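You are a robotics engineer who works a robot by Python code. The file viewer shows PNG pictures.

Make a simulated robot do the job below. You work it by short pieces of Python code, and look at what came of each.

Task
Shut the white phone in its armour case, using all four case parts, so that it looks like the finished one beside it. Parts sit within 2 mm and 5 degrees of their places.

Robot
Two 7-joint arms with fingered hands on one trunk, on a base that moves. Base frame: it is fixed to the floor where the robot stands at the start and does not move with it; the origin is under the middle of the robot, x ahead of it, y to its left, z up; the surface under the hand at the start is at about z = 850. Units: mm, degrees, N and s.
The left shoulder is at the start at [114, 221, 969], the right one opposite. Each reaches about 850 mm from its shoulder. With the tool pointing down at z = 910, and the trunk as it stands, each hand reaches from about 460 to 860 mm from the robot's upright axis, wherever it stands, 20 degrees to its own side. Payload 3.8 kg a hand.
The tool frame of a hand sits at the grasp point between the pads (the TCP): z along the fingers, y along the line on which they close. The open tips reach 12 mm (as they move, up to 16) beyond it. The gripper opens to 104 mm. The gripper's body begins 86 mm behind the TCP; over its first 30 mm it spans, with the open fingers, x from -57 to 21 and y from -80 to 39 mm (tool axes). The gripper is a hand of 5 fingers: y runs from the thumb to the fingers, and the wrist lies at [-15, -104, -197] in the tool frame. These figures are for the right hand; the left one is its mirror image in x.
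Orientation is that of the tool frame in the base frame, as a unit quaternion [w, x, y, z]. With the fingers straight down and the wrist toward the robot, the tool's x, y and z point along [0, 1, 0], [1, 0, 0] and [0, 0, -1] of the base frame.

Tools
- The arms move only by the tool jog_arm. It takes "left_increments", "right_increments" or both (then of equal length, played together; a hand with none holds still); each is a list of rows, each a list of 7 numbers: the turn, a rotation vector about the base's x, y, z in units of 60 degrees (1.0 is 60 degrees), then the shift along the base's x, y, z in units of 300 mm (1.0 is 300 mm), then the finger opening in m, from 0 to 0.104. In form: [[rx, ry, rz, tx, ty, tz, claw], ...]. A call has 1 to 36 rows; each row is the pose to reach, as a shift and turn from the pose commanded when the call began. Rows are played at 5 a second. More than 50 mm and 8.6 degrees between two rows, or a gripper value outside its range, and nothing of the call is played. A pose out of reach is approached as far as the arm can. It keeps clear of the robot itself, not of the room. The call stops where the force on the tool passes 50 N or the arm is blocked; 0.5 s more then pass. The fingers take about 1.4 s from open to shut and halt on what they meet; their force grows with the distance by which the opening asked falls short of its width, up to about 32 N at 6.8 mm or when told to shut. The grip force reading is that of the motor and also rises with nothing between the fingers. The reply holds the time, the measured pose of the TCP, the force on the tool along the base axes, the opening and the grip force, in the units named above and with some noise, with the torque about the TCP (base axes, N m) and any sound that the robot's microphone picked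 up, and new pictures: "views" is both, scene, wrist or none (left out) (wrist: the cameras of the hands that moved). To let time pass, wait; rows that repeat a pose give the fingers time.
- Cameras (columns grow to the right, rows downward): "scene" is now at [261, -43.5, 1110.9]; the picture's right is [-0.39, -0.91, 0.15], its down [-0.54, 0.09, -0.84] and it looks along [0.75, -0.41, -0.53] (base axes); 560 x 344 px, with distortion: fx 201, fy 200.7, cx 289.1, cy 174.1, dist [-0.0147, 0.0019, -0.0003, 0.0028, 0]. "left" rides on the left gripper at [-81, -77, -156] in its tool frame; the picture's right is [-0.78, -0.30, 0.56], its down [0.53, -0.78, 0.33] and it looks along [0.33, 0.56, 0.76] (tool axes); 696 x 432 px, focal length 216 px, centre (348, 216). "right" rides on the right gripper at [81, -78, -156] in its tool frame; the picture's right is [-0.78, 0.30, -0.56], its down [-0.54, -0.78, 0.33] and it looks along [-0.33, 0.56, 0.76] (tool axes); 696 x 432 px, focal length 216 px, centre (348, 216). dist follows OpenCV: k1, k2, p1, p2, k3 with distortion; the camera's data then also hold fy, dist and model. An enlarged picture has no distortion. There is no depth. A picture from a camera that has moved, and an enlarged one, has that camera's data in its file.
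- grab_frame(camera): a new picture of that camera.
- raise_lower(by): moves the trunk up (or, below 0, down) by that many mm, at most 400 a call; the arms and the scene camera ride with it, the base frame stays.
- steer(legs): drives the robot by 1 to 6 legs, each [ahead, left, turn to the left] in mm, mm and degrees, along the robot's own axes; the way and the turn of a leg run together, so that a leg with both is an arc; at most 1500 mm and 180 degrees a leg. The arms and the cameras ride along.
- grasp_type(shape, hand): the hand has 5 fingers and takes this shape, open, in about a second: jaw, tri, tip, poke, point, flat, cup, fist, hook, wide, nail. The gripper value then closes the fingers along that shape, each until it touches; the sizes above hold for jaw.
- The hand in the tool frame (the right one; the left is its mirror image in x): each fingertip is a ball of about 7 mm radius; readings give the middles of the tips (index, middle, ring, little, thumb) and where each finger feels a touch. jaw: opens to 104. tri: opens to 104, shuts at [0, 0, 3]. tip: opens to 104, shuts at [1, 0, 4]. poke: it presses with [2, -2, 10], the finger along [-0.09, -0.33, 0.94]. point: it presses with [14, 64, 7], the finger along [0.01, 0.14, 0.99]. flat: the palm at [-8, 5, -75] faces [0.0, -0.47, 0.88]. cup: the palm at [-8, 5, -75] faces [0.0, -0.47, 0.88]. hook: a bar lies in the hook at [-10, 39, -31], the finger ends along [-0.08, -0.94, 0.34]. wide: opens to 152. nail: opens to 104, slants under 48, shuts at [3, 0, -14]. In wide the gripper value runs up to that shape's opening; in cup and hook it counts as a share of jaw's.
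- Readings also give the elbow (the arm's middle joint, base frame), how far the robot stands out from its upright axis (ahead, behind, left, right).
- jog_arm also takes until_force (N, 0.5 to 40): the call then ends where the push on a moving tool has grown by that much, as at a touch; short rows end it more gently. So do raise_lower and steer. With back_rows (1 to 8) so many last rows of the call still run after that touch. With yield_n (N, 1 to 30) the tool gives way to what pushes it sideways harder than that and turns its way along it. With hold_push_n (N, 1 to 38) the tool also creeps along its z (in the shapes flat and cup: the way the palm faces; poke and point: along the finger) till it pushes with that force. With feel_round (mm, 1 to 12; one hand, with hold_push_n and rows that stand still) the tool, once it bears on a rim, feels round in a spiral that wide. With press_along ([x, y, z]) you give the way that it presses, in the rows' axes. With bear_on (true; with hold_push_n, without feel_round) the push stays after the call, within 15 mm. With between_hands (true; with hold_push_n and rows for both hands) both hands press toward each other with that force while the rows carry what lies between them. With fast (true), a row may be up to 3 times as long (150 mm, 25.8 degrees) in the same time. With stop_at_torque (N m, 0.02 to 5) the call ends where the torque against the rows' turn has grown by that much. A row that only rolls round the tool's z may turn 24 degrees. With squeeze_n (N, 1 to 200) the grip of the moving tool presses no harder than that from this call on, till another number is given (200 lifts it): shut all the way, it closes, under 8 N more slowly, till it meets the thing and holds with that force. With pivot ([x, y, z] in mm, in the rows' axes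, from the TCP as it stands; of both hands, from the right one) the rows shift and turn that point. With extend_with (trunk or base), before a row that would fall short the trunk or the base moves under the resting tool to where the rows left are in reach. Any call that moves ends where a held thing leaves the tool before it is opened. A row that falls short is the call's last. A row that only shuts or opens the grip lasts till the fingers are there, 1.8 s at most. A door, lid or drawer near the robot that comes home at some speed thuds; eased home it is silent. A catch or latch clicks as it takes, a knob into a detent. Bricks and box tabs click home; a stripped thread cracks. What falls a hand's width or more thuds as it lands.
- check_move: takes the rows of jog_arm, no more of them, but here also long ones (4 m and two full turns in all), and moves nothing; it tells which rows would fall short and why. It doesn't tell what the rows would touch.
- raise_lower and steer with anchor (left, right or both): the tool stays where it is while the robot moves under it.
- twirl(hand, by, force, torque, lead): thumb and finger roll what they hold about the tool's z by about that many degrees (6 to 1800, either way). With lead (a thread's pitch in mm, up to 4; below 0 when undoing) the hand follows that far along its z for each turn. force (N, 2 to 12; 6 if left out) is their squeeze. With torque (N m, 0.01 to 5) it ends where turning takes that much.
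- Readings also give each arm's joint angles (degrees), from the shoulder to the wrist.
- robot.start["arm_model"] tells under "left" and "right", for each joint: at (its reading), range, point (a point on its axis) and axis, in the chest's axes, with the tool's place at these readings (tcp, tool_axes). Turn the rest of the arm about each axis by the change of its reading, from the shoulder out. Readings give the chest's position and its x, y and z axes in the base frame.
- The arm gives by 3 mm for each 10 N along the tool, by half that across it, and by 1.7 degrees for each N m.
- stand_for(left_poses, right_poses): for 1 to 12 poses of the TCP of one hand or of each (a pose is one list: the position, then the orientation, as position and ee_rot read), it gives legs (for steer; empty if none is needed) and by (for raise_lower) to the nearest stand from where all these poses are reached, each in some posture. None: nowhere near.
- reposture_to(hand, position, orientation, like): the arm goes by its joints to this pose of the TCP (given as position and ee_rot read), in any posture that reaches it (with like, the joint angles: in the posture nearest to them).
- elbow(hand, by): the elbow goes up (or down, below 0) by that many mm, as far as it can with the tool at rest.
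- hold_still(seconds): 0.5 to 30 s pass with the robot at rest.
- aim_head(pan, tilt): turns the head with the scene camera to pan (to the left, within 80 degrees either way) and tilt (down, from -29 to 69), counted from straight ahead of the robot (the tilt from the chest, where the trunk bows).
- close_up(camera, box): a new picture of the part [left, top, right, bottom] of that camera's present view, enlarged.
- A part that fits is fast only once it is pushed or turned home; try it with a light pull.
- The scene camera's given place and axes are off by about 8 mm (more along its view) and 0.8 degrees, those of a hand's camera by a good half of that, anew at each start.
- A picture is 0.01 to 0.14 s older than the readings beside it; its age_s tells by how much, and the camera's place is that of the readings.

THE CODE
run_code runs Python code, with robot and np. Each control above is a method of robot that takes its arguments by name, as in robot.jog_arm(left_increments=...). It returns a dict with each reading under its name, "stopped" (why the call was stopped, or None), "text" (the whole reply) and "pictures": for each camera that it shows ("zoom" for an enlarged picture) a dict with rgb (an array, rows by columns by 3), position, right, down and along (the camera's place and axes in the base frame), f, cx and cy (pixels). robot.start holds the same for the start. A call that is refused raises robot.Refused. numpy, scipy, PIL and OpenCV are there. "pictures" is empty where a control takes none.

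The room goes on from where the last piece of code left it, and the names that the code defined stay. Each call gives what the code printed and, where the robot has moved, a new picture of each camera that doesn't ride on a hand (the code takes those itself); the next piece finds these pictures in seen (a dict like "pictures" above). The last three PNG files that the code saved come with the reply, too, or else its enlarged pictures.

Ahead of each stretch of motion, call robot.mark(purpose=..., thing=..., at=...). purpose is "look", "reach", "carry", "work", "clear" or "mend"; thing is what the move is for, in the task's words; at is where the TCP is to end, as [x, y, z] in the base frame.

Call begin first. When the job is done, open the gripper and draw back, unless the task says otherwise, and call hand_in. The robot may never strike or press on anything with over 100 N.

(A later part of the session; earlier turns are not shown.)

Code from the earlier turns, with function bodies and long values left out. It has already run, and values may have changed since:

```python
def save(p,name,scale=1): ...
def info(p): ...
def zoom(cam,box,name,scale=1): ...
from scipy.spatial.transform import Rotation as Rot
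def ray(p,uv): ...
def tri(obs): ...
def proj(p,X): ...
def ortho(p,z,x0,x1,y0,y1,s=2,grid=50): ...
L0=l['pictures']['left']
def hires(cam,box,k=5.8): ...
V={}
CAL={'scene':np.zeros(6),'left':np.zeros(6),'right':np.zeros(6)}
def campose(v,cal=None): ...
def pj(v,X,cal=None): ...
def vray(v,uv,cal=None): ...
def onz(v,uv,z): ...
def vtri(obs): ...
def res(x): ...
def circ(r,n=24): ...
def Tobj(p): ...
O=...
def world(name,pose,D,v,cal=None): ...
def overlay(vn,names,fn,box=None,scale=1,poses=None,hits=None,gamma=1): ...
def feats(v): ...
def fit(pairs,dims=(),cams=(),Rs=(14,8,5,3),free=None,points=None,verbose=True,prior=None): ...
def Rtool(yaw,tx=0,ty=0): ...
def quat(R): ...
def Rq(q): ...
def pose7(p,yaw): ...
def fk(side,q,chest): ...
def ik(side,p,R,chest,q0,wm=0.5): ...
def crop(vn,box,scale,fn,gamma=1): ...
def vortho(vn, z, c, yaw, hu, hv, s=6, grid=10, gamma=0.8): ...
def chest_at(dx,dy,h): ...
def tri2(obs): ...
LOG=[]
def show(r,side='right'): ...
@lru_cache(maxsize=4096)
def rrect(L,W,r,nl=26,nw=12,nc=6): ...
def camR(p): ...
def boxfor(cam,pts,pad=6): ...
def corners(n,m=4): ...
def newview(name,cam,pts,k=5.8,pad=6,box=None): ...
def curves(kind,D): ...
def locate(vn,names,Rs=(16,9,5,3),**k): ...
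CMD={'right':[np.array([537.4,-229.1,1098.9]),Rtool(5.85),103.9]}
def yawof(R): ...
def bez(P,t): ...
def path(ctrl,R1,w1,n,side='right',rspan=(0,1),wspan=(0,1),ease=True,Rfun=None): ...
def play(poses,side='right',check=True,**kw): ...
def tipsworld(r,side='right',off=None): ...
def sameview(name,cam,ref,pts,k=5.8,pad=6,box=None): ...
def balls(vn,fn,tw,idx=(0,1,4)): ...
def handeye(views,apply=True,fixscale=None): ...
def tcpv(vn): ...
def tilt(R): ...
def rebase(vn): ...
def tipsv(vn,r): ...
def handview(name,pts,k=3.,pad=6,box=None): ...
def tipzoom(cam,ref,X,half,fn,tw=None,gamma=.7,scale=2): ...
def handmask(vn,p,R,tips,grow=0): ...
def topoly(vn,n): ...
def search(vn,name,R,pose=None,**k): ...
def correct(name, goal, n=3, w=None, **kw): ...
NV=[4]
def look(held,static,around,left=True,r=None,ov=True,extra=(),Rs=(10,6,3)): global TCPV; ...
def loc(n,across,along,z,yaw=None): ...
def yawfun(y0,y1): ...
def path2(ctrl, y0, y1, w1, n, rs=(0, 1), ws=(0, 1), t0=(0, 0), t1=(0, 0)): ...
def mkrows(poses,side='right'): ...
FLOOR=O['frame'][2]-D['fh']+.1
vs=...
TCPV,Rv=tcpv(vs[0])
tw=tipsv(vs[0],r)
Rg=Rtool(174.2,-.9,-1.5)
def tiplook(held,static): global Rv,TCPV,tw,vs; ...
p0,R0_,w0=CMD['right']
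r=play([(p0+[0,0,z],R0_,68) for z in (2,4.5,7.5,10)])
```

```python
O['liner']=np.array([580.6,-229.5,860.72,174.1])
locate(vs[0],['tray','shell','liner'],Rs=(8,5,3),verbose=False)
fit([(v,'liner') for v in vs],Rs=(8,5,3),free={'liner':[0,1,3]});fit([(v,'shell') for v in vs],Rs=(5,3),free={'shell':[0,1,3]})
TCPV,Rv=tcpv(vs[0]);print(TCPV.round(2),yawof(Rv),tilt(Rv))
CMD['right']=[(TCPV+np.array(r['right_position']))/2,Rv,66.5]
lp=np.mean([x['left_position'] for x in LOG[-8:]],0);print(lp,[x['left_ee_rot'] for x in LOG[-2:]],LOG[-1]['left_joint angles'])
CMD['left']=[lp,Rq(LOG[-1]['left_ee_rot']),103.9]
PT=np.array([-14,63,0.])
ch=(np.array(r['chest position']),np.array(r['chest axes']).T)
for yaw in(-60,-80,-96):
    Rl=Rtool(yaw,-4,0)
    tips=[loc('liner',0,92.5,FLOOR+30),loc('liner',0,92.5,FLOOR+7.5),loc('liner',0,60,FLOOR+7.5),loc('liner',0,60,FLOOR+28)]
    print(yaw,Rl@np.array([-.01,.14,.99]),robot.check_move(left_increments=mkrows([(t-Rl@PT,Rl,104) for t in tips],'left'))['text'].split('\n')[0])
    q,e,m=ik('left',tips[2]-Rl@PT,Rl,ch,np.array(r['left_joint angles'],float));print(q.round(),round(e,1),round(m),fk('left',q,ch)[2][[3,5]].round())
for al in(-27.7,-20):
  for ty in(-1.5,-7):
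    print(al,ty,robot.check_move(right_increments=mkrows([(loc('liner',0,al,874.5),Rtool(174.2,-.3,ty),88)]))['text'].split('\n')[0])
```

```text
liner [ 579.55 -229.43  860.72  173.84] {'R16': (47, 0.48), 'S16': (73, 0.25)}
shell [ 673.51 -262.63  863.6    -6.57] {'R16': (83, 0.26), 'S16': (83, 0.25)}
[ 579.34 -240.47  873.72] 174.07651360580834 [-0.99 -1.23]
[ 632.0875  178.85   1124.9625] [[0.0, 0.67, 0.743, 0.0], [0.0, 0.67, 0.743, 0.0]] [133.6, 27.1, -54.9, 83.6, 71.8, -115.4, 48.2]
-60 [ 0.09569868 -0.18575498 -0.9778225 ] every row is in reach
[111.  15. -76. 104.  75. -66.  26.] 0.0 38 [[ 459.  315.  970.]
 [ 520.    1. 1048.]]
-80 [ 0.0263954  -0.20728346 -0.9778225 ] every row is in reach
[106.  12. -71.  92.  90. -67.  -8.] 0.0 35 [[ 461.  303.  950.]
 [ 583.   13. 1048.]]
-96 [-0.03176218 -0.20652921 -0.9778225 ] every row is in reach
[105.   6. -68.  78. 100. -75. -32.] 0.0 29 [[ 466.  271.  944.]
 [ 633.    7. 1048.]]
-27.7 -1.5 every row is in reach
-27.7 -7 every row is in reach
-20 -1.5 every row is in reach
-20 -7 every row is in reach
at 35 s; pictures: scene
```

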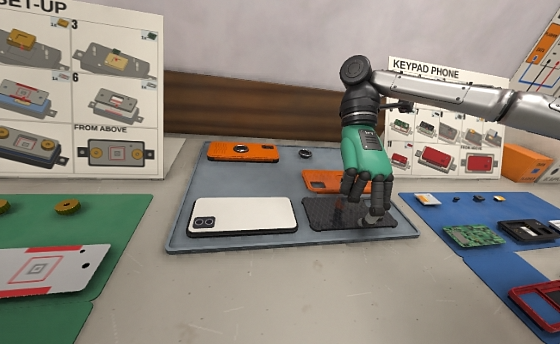

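```python
def play2(PL,PR,check=True,**kw):
    a,b=mkrows(PL,'left'),mkrows(PR,'right')
    if check:
        c=robot.check_move(left_increments=a,right_increments=b)['text']
        if 'short' in c: print('CHECK',c);return None
    r=robot.jog_arm(left_increments=a,right_increments=b,**kw);show(r,'left');LOG.pop();show(r,'right')
    for s,P in(('left',PL),('right',PR)):
        CMD[s]=[np.array(P[-1][0] if r['stopped'] is None else r[s+'_position'],float),P[-1][1],P[-1][2]]
    return r
RL=Rtool(-95.8,3,0)
tipL=loc('liner',0,92.5,FLOOR+7+16)
robot.mark(purpose='mend',thing='dark liner',at=[float(a) for a in (tipL-RL@PT).round()])
r=robot.grasp_type(shape='point',hand='left');show(r,'left')
PT=np.array(r['left_fingertips'][0]);print(PT)
tl=tipL-RL@PT
n=17
PL=path([tl+[0,25,110],tl],RL,104,n,side='left',rspan=(0,.97))
PR=path([CMD['right'][0]+[0,0,3],loc('liner',-.5,-28,877),loc('liner',-.5,-28,875)],Rtool(174.2,-.3,-7),86,7,wspan=(0,.8));PR+=[PR[-1]]*(n-7)
rows=np.array(mkrows(PL,'left'));print(np.abs(np.diff(rows[:,2]*60)).max(),np.linalg.norm(np.diff(rows[:,3:6]*300,axis=0),axis=1).max())
r=play2(PL,PR)
print(r['left_elbow'],r['right_elbow'])
```

```text
t 36.9 stopped None pos [632.6, 178.7, 1124.4] q [0.0, 0.67, 0.743, 0.0] F [0.3, -0.7, 0.9] T [0.05, -0.03, 0.03] w 0.0 gf 0.1
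 tips [[-14.3, 64.5, 0.1], [10.0, -6.4, -55.1], [25.7, -10.9, -55.3], [37.8, -11.8, -60.9], [-18.5, 32.7, -28.0]] joints [133.6, 27.1, -54.9, 83.6, 71.8, -115.4, 48.2]
[-14.3  64.5   0.1]
8.163945035236061 28.047551861704118
t 40.7 stopped None pos [609.1, -73.8, 882.5] q [-0.025, 0.998, -0.05, 0.002] F [0.0, -0.1, 0.4] T [-0.03, 0.02, -0.01] w 0.0 gf 0.0
 tips [[-13.8, 63.4, -0.1], [9.7, -7.2, -58.4], [24.9, -10.0, -61.5], [37.3, -9.6, -67.3], [-16.6, 30.3, -26.5]] joints [107.0, 5.3, -63.6, 76.8, 96.8, -84.9, -30.5]
  ["left joints allow a turn about the tool's z of: [50.0, -160.0]", "right joints allow a turn about the tool's z of: [320.0, -30.0]"]
t 40.7 stopped None pos [577.4, -257.2, 875.5] q [0.041, -0.669, 0.741, 0.043] F [-0.6, -0.1, -0.6] T [0.01, -0.03, 0.04] w 85.6 gf 0.0
 tips [[9.0, 49.5, 4.0], [-8.9, 49.7, 4.1], [-24.7, -7.0, -56.0], [-36.8, -7.6, -62.0], [-0.2, -50.9, 2.7]] joints [-27.6, 121.0, 53.2, 90.6, 138.5, -115.0, -139.2]
  ["left joints allow a turn about the tool's z of: [50.0, -160.0]", "right joints allow a turn about the tool's z of: [320.0, -30.0]"]
[468.2, 271.9, 959.1] [381.1, -421.2, 1068.6]
at 41 s; pictures: scene
```

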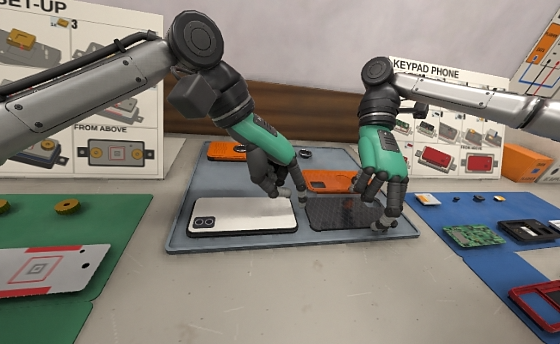

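```python
def tipsL(r): return np.array(r['left_position'])+np.array(r['left_fingertips'])@Rq(r['left_ee_rot']).T
tL=tipsL(r);print(tL.round(1))
newview('S17','scene',corners('frame')+corners('liner')+corners('shell'),pad=14)
newview('L17','left',corners('liner')+corners('frame')+corners('shell'),k=2.5,pad=10)
locate('S17',['tray','frame','phone','liner'],Rs=(8,5,3));locate('L17',['tray','frame','phone','liner'],Rs=(14,8,5,3))
overlay('L17',['tray','frame','phone','liner'],'ov_L.png',gamma=.8);balls('L17','ov_L.png',tL,(0,))
tipzoom('scene','S17',tL[0]+[0,0,-6],24,'a.png',tL[[0]],scale=2)
print(tri2([(L0,(337,391)),(L0,(337,391))]) if False else '')
f=robot.grab_frame(camera='scene')['pictures']['scene']
zoom('scene',[0,60,200,344],'b',1.5)
```

```text
[[ 589.  -135.4  879.4]
 [ 619.1  -70.5  941.2]
 [ 634.5  -69.4  944.5]
 [ 646.7  -71.3  950.3]
 [ 589.4 -103.6  907.4]]
S17 [165. 157. 410. 259.] (742, 1507, 3)
L17 [239.  77. 523. 432.] (955, 1052, 3)
frame [598.73 -41.8  860.18  -5.82] {'S17': (66, 0.2)}
liner [ 579.55 -229.43  860.72  173.84] {'S17': (97, 0.27)}
phone [598.33 -41.98 864.72  -5.76  -0.05  -0.01] {'S17': (149, 0.26)}
tray [ 695.99 -152.1   858.69   -5.78] {'S17': (211, 0.23)}
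S17 [-0.55 -0.85  0.13 -2.05  1.36 10.98]
frame [598.73 -41.8  860.18  -5.82] {'L17': (80, 0.24)}
liner [ 579.55 -229.43  860.72  173.84] {'L17': (100, 0.21)}
phone [598.33 -41.98 864.72  -5.76  -0.05  -0.01] {'L17': (135, 0.25)}
tray [ 695.99 -152.1   858.69   -5.78] {'L17': (66, 0.19)}
L17 [-0.1  -0.22  0.35 -1.13 -1.16  0.58]

b {'position': [348.9, -6.9, 1109.3], 'right': [-0.294, -0.943, 0.155], 'down': [-0.548, 0.033, -0.836], 'along': [0.783, -0.331, -0.527], 'f': 234.4, 'cx': 354.0, 'cy': 137.5, 'age_s': 0.033, 'rgb': (344, 560, 3)}
at 41 s; pictures: ov_L.png, a.png, b.png
```

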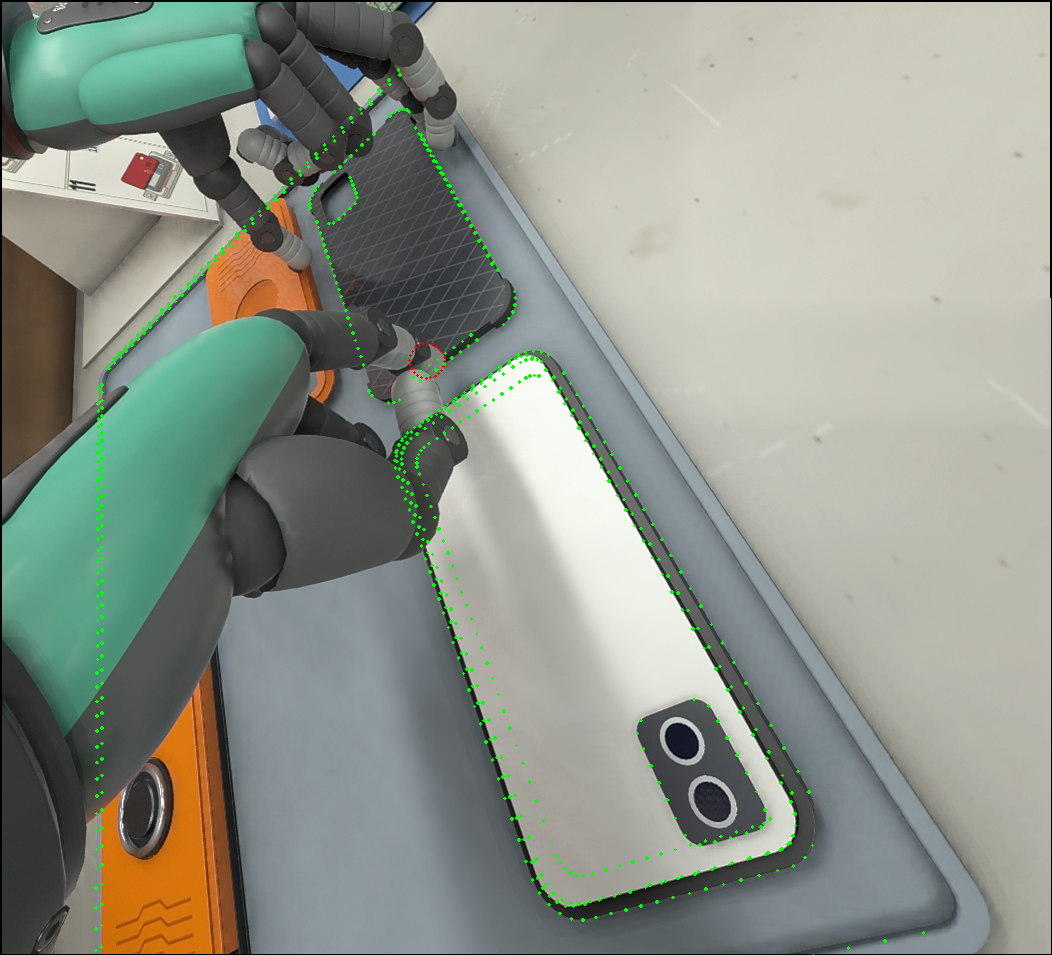

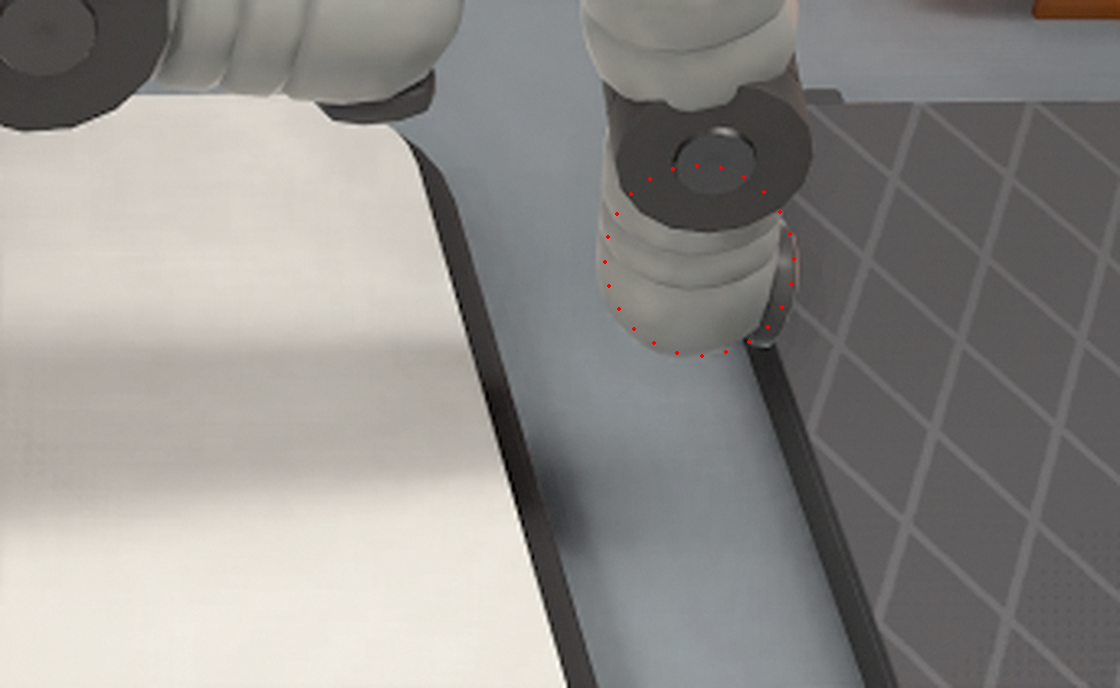

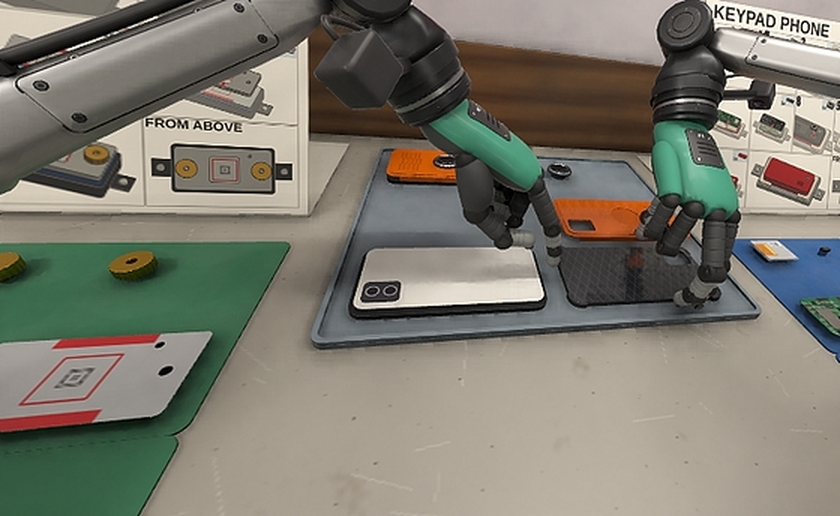

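```python
fr=robot.grab_frame(camera='right')['pictures']['right'];save(fr,'a.png',2)
print(proj(fr,np.array(r['left_elbow'])))
V['Lraw0']=dict(L0,cam='left');
ortho(L0,865,330,720,90,450,2.2).save('b.png')
q=np.array(r['left_joint angles'],float);ch=(np.array(r['chest position']),np.array(r['chest axes']).T)
RL2=Rtool(-95.8,1,0)
for al,h in [(92.5,7.3),(60,7.3),(60,30)]:
    q,e,m=ik('left',loc('liner',0,al,FLOOR+h)-RL2@PT,RL2,ch,q,wm=0);print(q.round(),fk('left',q,ch)[2][3].round())
```

```text
[577.80906772 305.8933912 ]
[104.   7. -64.  79.  96. -82. -31.] [465. 279. 941.]
[108.   3. -68.  75.  98. -79. -31.] [468. 257. 957.]
[110.   2. -67.  73. 100. -81. -30.] [469. 253. 969.]
at 41 s; pictures: a.png, b.png
```

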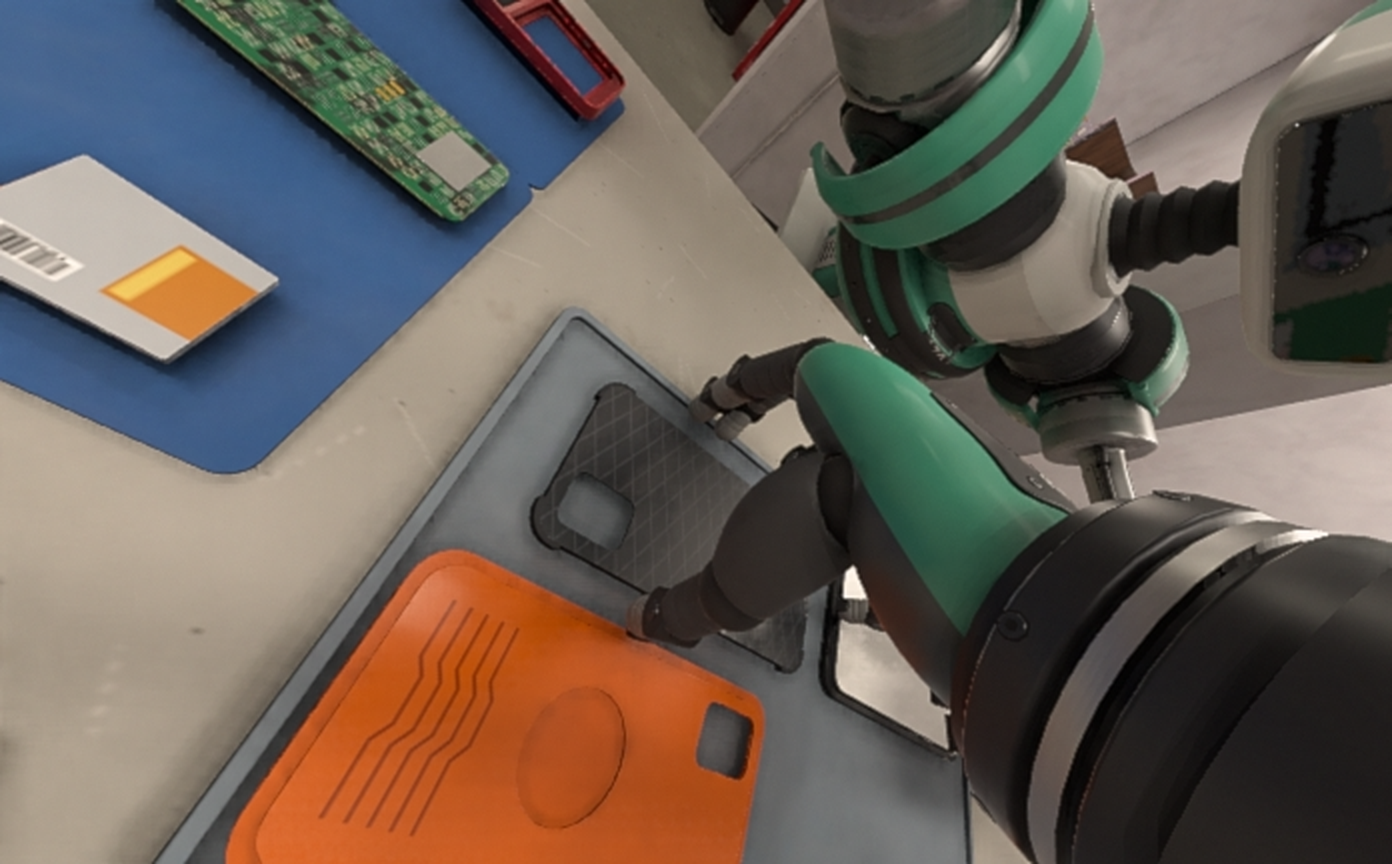

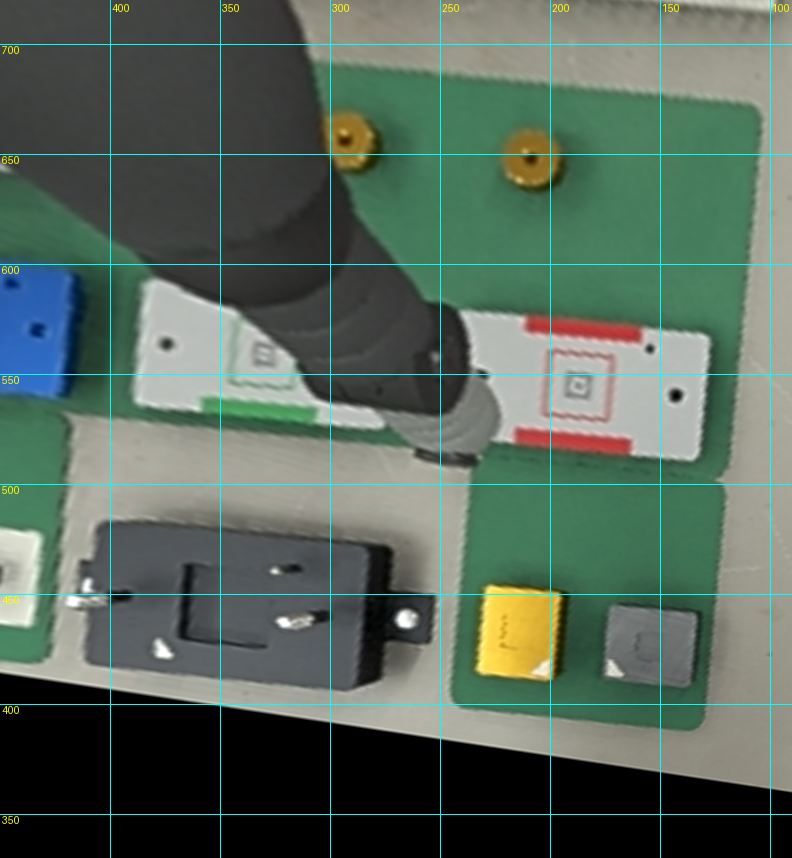

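```python
r=robot.elbow(hand='left',by=55);show(r,'left');print(r['left_elbow'])
cur=(tipsL(LOG[-2])[0]+tipsL(r)[0])/2;print('tip',cur.round(1),'cmd tip',(CMD['left'][0]+CMD['left'][1]@PT).round(1))
PT=np.array([-14,64,0.])
CMD['left'][0]=cur-CMD['left'][1]@PT
RL=Rtool(-95.8,1,0)
goal=loc('liner',0,92.5,FLOOR+7.3);print(goal.round(1))
PLs=[(np.r_[goal[:2],z]-RL@PT,RL,104) for z in (875,870,867,865,863.7,862.7)]
r=play(PLs,side='left',until_force=3);print(r['left_elbow'],tipsL(r)[0].round(1))
```

```text
t 41.9 stopped None pos [609.4, -73.5, 882.7] q [-0.026, 0.998, -0.05, 0.001] F [-0.5, 0.2, 0.5] T [0.01, 0.0, -0.01] w 0.0 gf 0.0
 tips [[-13.8, 63.4, -0.1], [9.7, -7.2, -58.4], [24.9, -10.0, -61.5], [37.3, -9.6, -67.3], [-16.6, 30.3, -26.5]] joints [120.3, 9.5, -81.1, 77.0, 114.5, -73.3, -33.8]
[459.5, 291.6, 1014.0]
tip [ 589.2 -135.3  879.5] cmd tip [ 588.9 -137.4  878.5]
[ 588.9 -137.4  862.8]
t 43.5 stopped None pos [609.6, -76.6, 864.6] q [-0.01, 0.999, -0.051, 0.001] F [-0.8, 0.0, 0.6] T [-0.02, -0.01, -0.01] w 0.0 gf 0.1
 tips [[-13.8, 63.4, -0.1], [9.7, -7.2, -58.4], [24.9, -10.0, -61.5], [37.3, -9.6, -67.3], [-16.6, 30.3, -26.5]] joints [118.6, 10.8, -82.5, 79.2, 114.4, -69.5, -34.3]
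  ["left joints allow a turn about the tool's z of: [60.0, -160.0]"]
[462.7, 297.1, 1007.4] [ 589.4 -138.3  863.4]
at 44 s; pictures: scene
```

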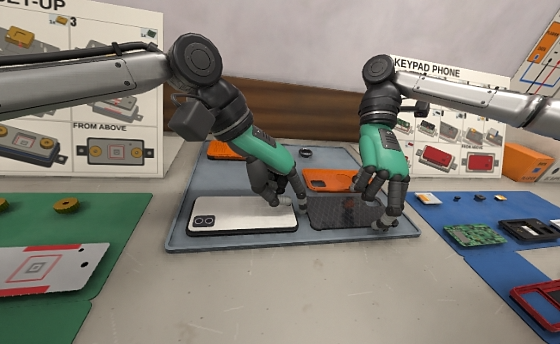

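```python
dvec=np.array([-np.sin(np.radians(5.8)),-np.cos(np.radians(5.8)),0])
p0=CMD['left'][0]
PLs=[(p0+dvec*s+[0,0,-.4],RL,104) for s in (3,7,11.5,16,20.5,24.5,27.5,29.5,31,32.5,34,35.5,37,38.5)]
r=play(PLs,side='left',until_force=3);print(r['left_elbow'],tipsL(r)[0].round(1))
LINb=O['liner'].copy();O['liner'][:2]=loc('liner',0,-27.5,0)[:2]
def look2(held,static=('tray','frame','phone'),Rs=(12,8,5,3),free=None,right=True,ov=True):
    NV[0]=max(NV[0],17)+1;k=NV[0];r=LOG[-1];vs=['S%d'%k,'L%d'%k]+(['R%d'%k] if right else [])
    newview(vs[0],'scene',corners('frame')+corners('liner')+corners('shell'),pad=14)
    newview(vs[1],'left',corners('liner')+corners('frame')+corners('shell'),k=2.8,pad=10)
    if right: handview(vs[2],corners('liner')+corners('shell'),k=2.5,pad=25)
    for vn in vs:
        handmask(vn,np.array(r['right_position']),Rq(r['right_ee_rot']),r['right_fingertips'],1)
        locate(vn,list(static)+(['shell'] if vn[0]=='R' else []),Rs=(12,7,3),verbose=False)
    print({vn:(CAL[vn]-CAL[V[vn]['mount']]).round(2).tolist() for vn in vs})
    for h in held: fit([(v,h) for v in vs],Rs=Rs,free=free)
    if ov:
        for vn in vs: overlay(vn,held,'ov_'+vn[0]+'.png',gamma=.8)
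    return vs
vs=look2(['liner'],free={'liner':[0,1,3]})
```

```text
t 46.8 stopped stopped in row 14 (left hand): the force on the tool changed by as much as was asked; the commanded pose now lies on the row's line, as far along as the tool got pos [604.7, -110.3, 862.1] q [-0.011, 0.999, -0.052, 0.001] F [-0.8, 2.5, -0.9] T [-0.02, -0.01, -0.01] w 96.2 gf 0.1
 tips [[-14.0, 61.1, 0.0], [9.7, -7.2, -58.4], [24.9, -10.0, -61.5], [37.3, -9.6, -67.3], [-16.6, 30.3, -26.5]] joints [118.6, 5.0, -82.2, 74.9, 113.1, -69.1, -32.9]
  ['left_touch: [[-11.7, 67.7, 1.9], -, -, -, -]', "left joints allow a turn about the tool's z of: [50.0, -130.0]", "stopped in row 14 (left hand): the force on the tool changed by as much as was asked; the commanded pose now lies on the row's line, as far along as the tool got"]
!! stopped; CMD from reading
[467.5, 268.8, 1006.2] [ 584.4 -169.6  860.7]
S18 [165. 156. 423. 257.] (743, 1679, 3)
L18 [234.  75. 591. 432.] (1048, 1195, 3)
R18 [ 39. 139. 427. 432.] (764, 1172, 3)
{'S18': [-0.06, -0.01, -0.02, -0.01, -0.38, 0.02], 'L18': [-0.03, -0.1, 0.1, -0.31, 0.19, -0.02], 'R18': [-0.28, -0.18, -0.2, -0.01, -1.38, 0.55]}
liner [ 576.52 -258.25  860.72  173.44] {'S18': (60, 0.25), 'L18': (71, 0.24), 'R18': (64, 0.5)}
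at 47 s; pictures: scene, ov_S.png, ov_L.png, ov_R.png
```

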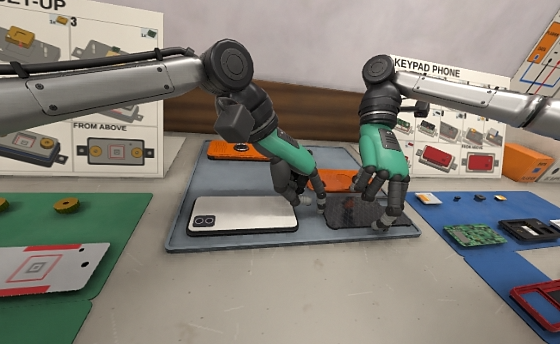

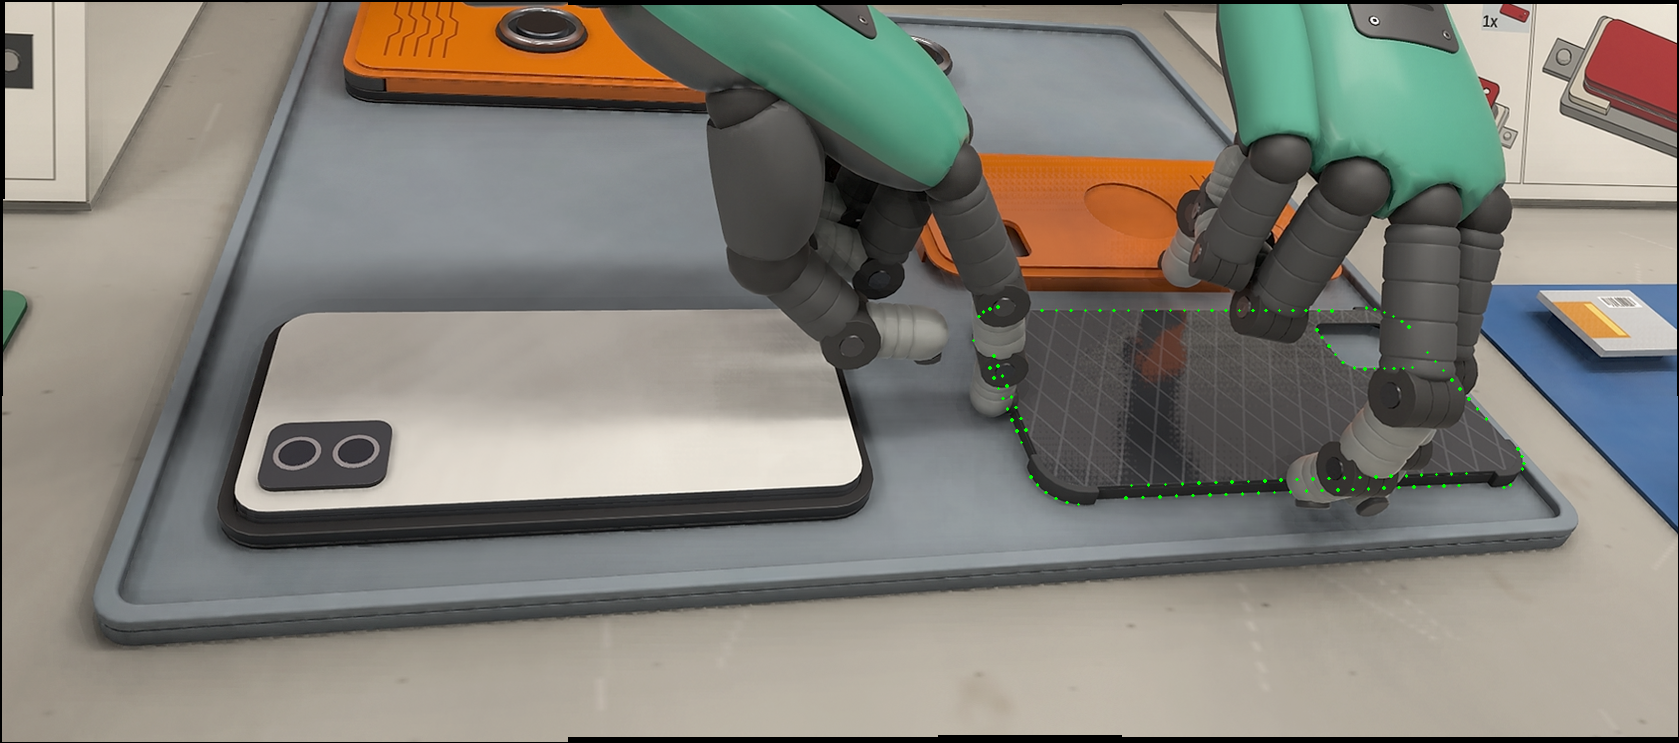

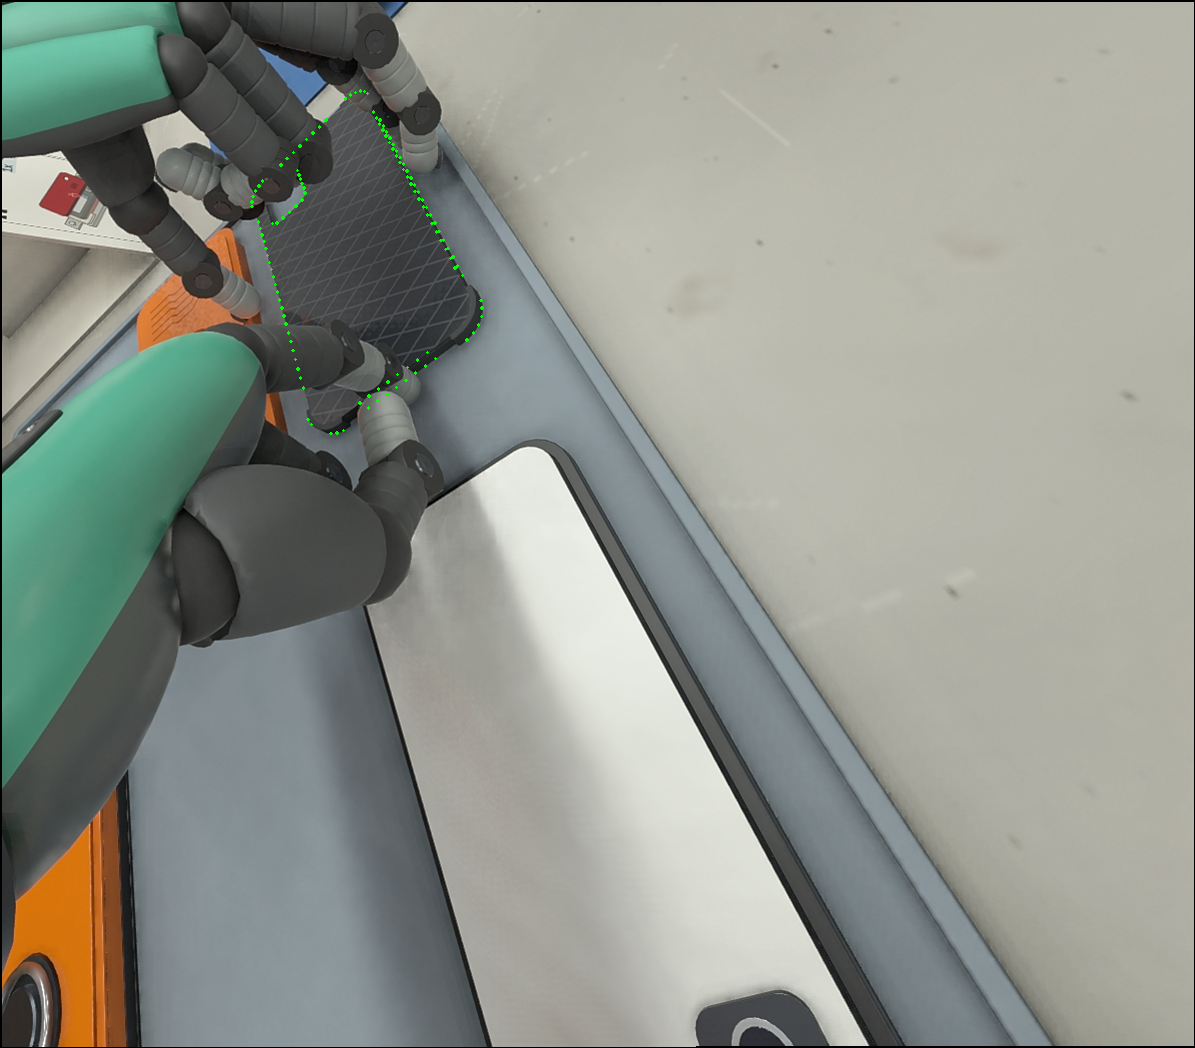

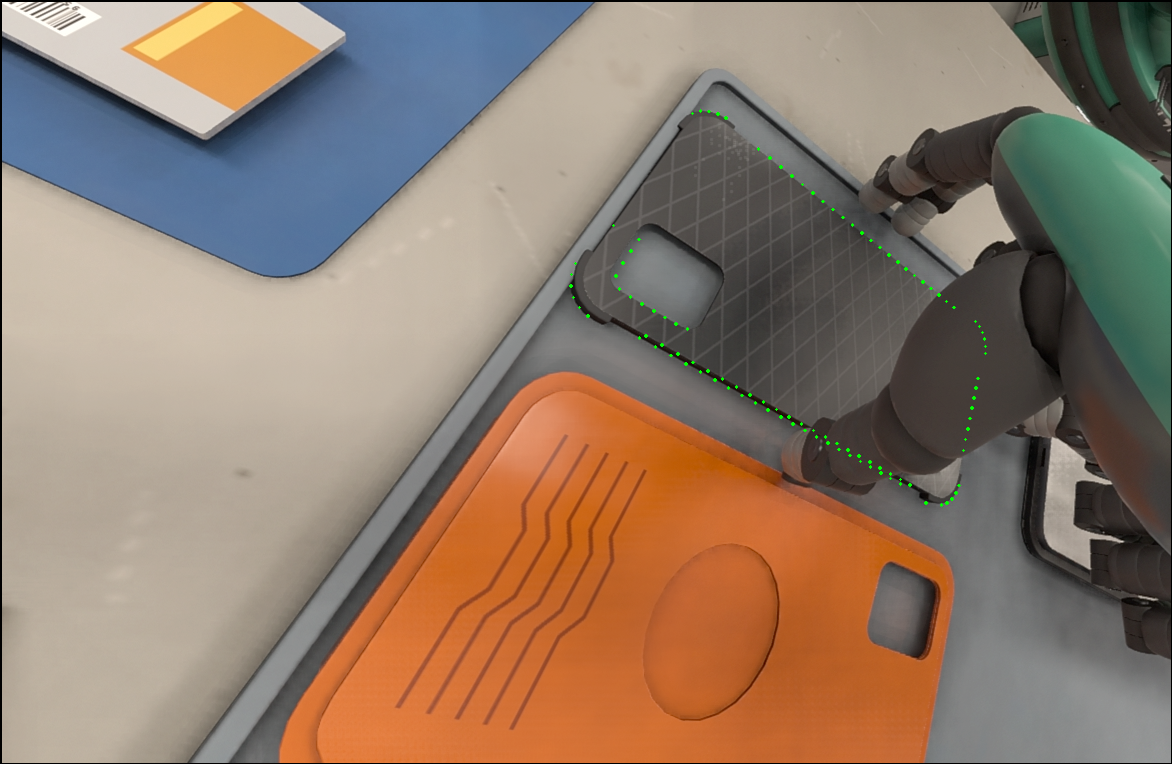

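```python
p0=CMD['left'][0]
PLs=[(p0+dvec*(min(k,1)*.9+(166-np.sqrt(166**2-z*z))+z*.03)+[0,0,z],RL,104) for k,z in enumerate((.3,1.5,4,7.5,11.5,15.5,19,21.3,22.3),1)]
r=play(PLs,side='left');print(tipsL(r)[0].round(1))
O['liner']=np.r_[loc('liner',0,-1.2,O['liner'][2]+11),O['liner'][3],0,7.5]
vs=look2(['liner'],Rs=(16,10,6,3))
```

```text
t 49.0 stopped None pos [605.0, -112.6, 884.9] q [-0.011, 0.999, -0.052, 0.001] F [-0.1, 7.2, 0.6] T [0.02, 0.02, -0.16] w 96.2 gf 0.1
 tips [[-14.1, 61.4, 0.4], [9.7, -7.2, -58.4], [24.9, -10.0, -61.5], [37.3, -9.6, -67.3], [-16.6, 30.3, -26.5]] joints [120.2, 3.8, -80.4, 72.9, 113.8, -71.5, -32.7]
  ['left_touch: [[-9.9, 68.1, 5.2], -, -, -, -]', "left joints allow a turn about the tool's z of: [50.0, -120.0]"]
[ 584.6 -172.2  883.1]
S19 [166. 156. 424. 257.] (742, 1684, 3)
L19 [245.  86. 580. 432.] (1023, 1166, 3)
R19 [ 42. 138. 441. 432.] (829, 1194, 3)
{'S19': [-0.04, 0.01, -0.01, -0.2, -0.22, 0.06], 'L19': [-0.06, -0.16, 0.08, -0.55, -0.71, 0.16], 'R19': [-0.28, -0.12, -0.22, 0.33, -1.04, 1.46]}
liner [ 576.65 -259.46  871.31  173.29    0.14    7.47] {'S19': (40, 0.7), 'L19': (47, 0.32), 'R19': (47, 0.59)}
at 49 s; pictures: scene, ov_S.png, ov_L.png, ov_R.png
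```

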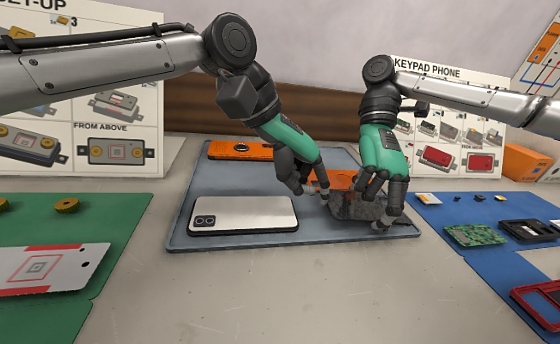

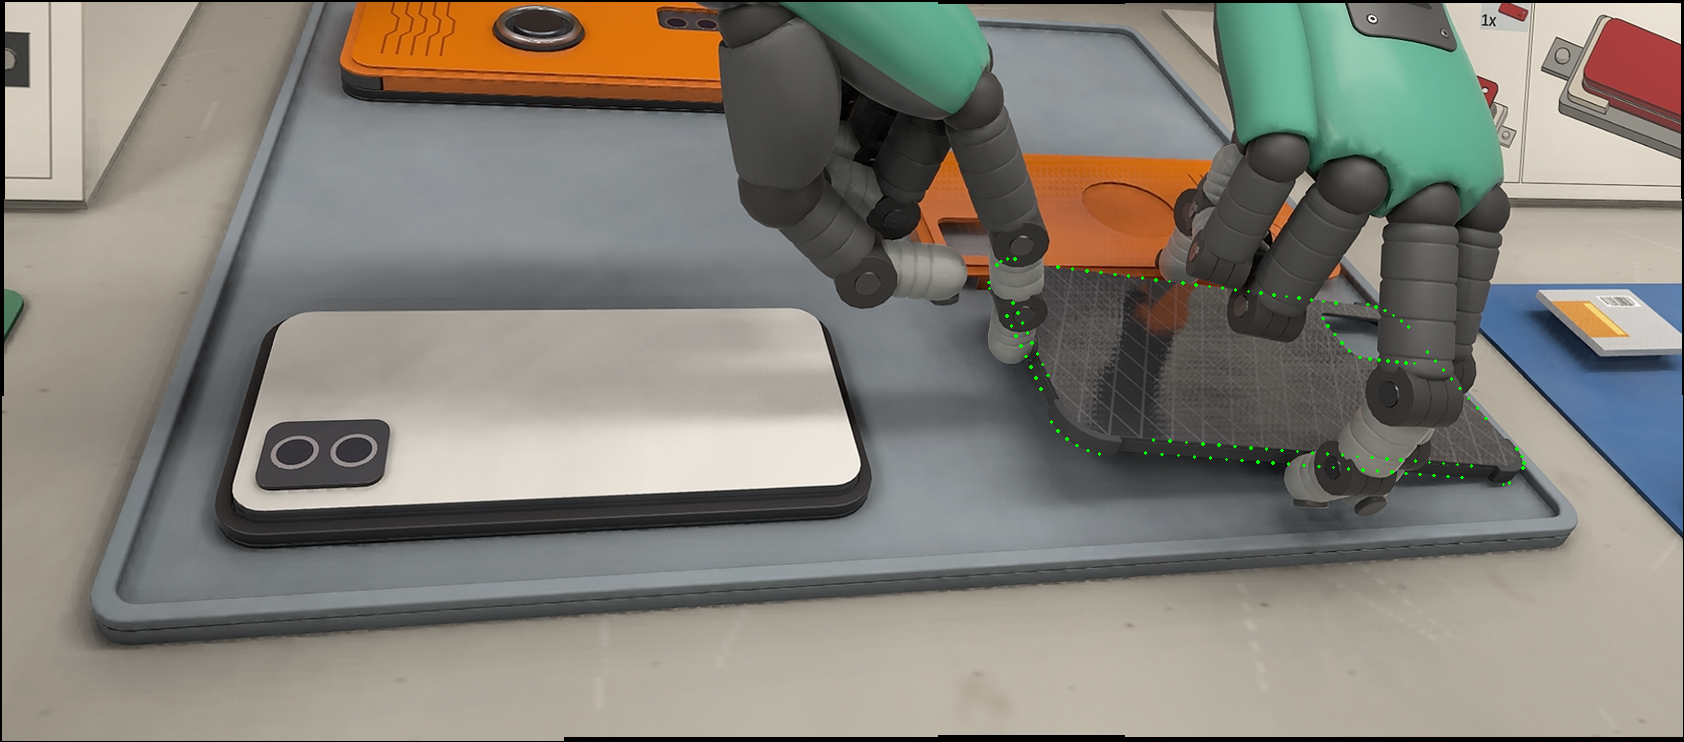

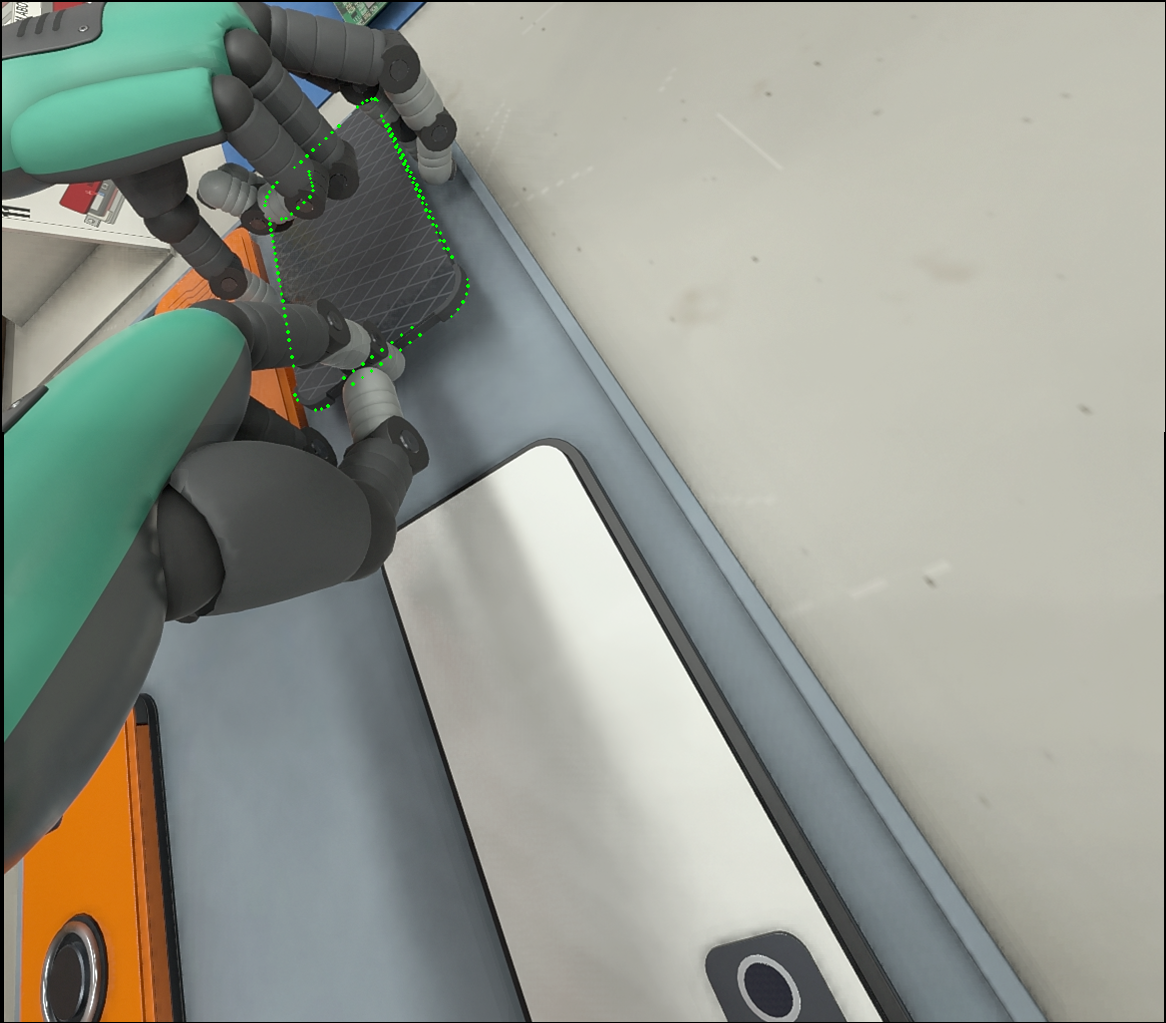

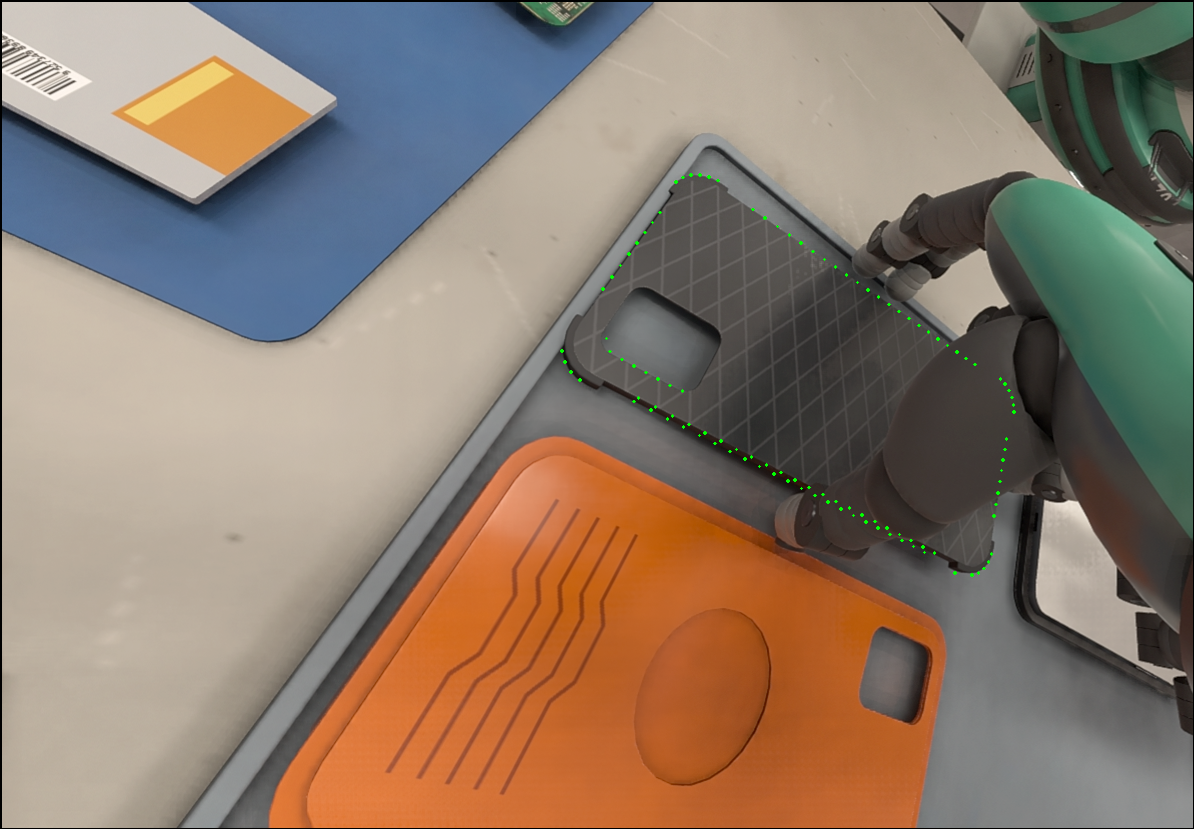

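```python
p,R=tcpv(vs[2]);t_,Rl_=Tobj(O['liner'])
pr=np.mean([x['right_position'] for x in LOG[-5:]],0)
print('tcp vis',p.round(2),'read',pr.round(2),tilt(R),'liner in tool (vis)',(R.T@(t_-p)).round(2),'(read)',(Rq(r['right_ee_rot']).T@(t_-pr)).round(2),np.degrees(Rot.from_matrix(Rl_.T@R@np.diag([1,-1,-1])).as_rotvec()).round(2))
```

```text
tcp vis [ 574.93 -257.37  875.13] read [ 577.34 -257.16  875.82] [-0.11 -6.85] liner in tool (vis) [ 2.34 -1.93  3.55] (read) [2.88 0.42 4.2 ] [-0.36 -0.62  0.83]
at 49 s; pictures: none, as the robot has not moved
```

```python
robot.mark(purpose='reach',thing='dark liner',at=[577,-258,874])
p0,R0_,w0=CMD['right'];Rg=Rtool(173.4,-.3,-7.5)
r=play([(p0+[0,-.5,-1.0],Rg,82),(p0+[0,-.5,-1.1],Rg,69),(p0+[0,-.5,-1.1],Rg,69)],squeeze_n=9)
```

```text
t 51.2 stopped None pos [575.8, -259.3, 876.1] q [0.047, -0.664, 0.745, 0.045] F [1.0, 1.1, -0.4] T [0.01, 0.03, 0.0] w 75.7 gf 9.1
 tips [[8.4, 43.6, 4.6], [-9.1, 42.8, 4.3], [-25.8, -6.2, -62.7], [-35.7, -7.2, -68.9], [-0.9, -46.6, 3.0]] joints [-27.1, 120.1, 53.3, 90.9, 138.7, -114.8, -138.9]
  ['left_touch: [[-11.3, 68.6, 1.2], -, -, -, -]', 'right_touch: [[9.5, 38.3, 5.1], [-9.4, 38.7, 4.3], -, -, [0.6, -40.1, 3.1]]', "right joints allow a turn about the tool's z of: [320.0, -30.0]"]
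at 51 s; pictures: scene
```

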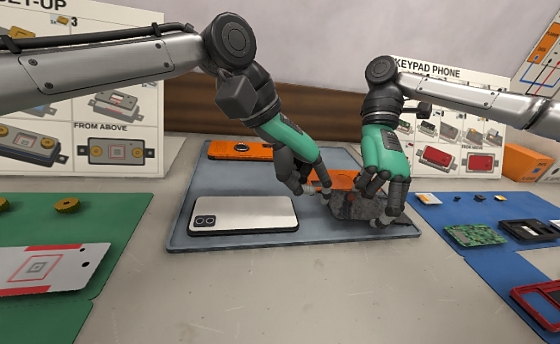

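```python
robot.mark(purpose='carry',thing='dark liner',at=[599,-44,873])
CMD['right'][0]=np.array([576.3,-258.3,875.2])
pl=CMD['left'][0];pr=CMD['right'][0].copy()
PL=[(pl-dvec*s+[0,0,z],RL,104) for s,z in [(3,0),(9,1),(20,7)]]
save_=CMD['left'];CMD['left']=[PL[-1][0],RL,104]
PL+=path([PL[-1][0]+[5,50,50],np.array([635,165,1030.])],RL,104,11,side='left');CMD['left']=save_
tgt=np.array([599.1,-44.3,878.])
PR=[(pr,Rg,69)]*2+[(pr+[0,1,2],Rg,69),(pr+[0,2.5,7],Rtool(173.4,-.3,-6),69),(pr+[0,5,13],Rtool(172.5,-.3,-3.5),69)]
save_=CMD['right'];CMD['right']=[PR[-1][0],PR[-1][1],69]
p5=PR[-1][0]
PR+=path2([p5+[0,5,20],p5+[8,60,10],tgt+[0,-10,35],tgt],172.5,-5.78,69,27,rs=(0,.96),t0=(-.3,-3.5),t1=(0,0));CMD['right']=save_
# level the roll early in the swing
for i in range(5,len(PR)):
    y=yawof(PR[i][1]);PR[i]=(PR[i][0],Rtool(y,0,-3.5*max(0,1-(i-4)/3)),69)
PL+=[PL[-1]]*(len(PR)-len(PL))
rows=np.array(mkrows(PR));print(len(PR),np.linalg.norm(np.diff(rows[:,:3]*60,axis=0),axis=1).max())
for q in PR[::3]: print(q[0].round(1),round(yawof(q[1])))
print(robot.check_move(left_increments=mkrows(PL,'left'),right_increments=mkrows(PR))['text'])
```

```text
32 7.66025045788644
[ 576.3 -258.3  875.2] 173
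[ 576.3 -255.8  882.2] 173
[ 576.3 -252.4  890.5] 167
[ 577.4 -243.2  896.8] 144
[ 579.7 -224.   900.4] 121
[ 583.1 -195.7  902.1] 98
[ 587.1 -160.5  902.5] 75
[ 591.4 -122.2  901.4] 52
[595.3 -85.5 897.8] 30
[598.2 -56.8 890.1] 7
[599.1 -44.6 879. ] -6
every row is in reach
left fingertips at the last pose, as now bent (base frame): [[615.0, 102.0, 1031.0], [646.0, 169.0, 1090.0], [661.0, 170.0, 1094.0], [673.0, 169.0, 1099.0], [615.0, 135.0, 1058.0]]
right fingertips at the last pose, as now bent (base frame): [[643.0, -40.0, 872.0], [642.0, -58.0, 873.0], [591.0, -69.0, 940.0], [589.0, -80.0, 946.0], [554.0, -41.0, 874.0]]
at 51 s; pictures: scene
```

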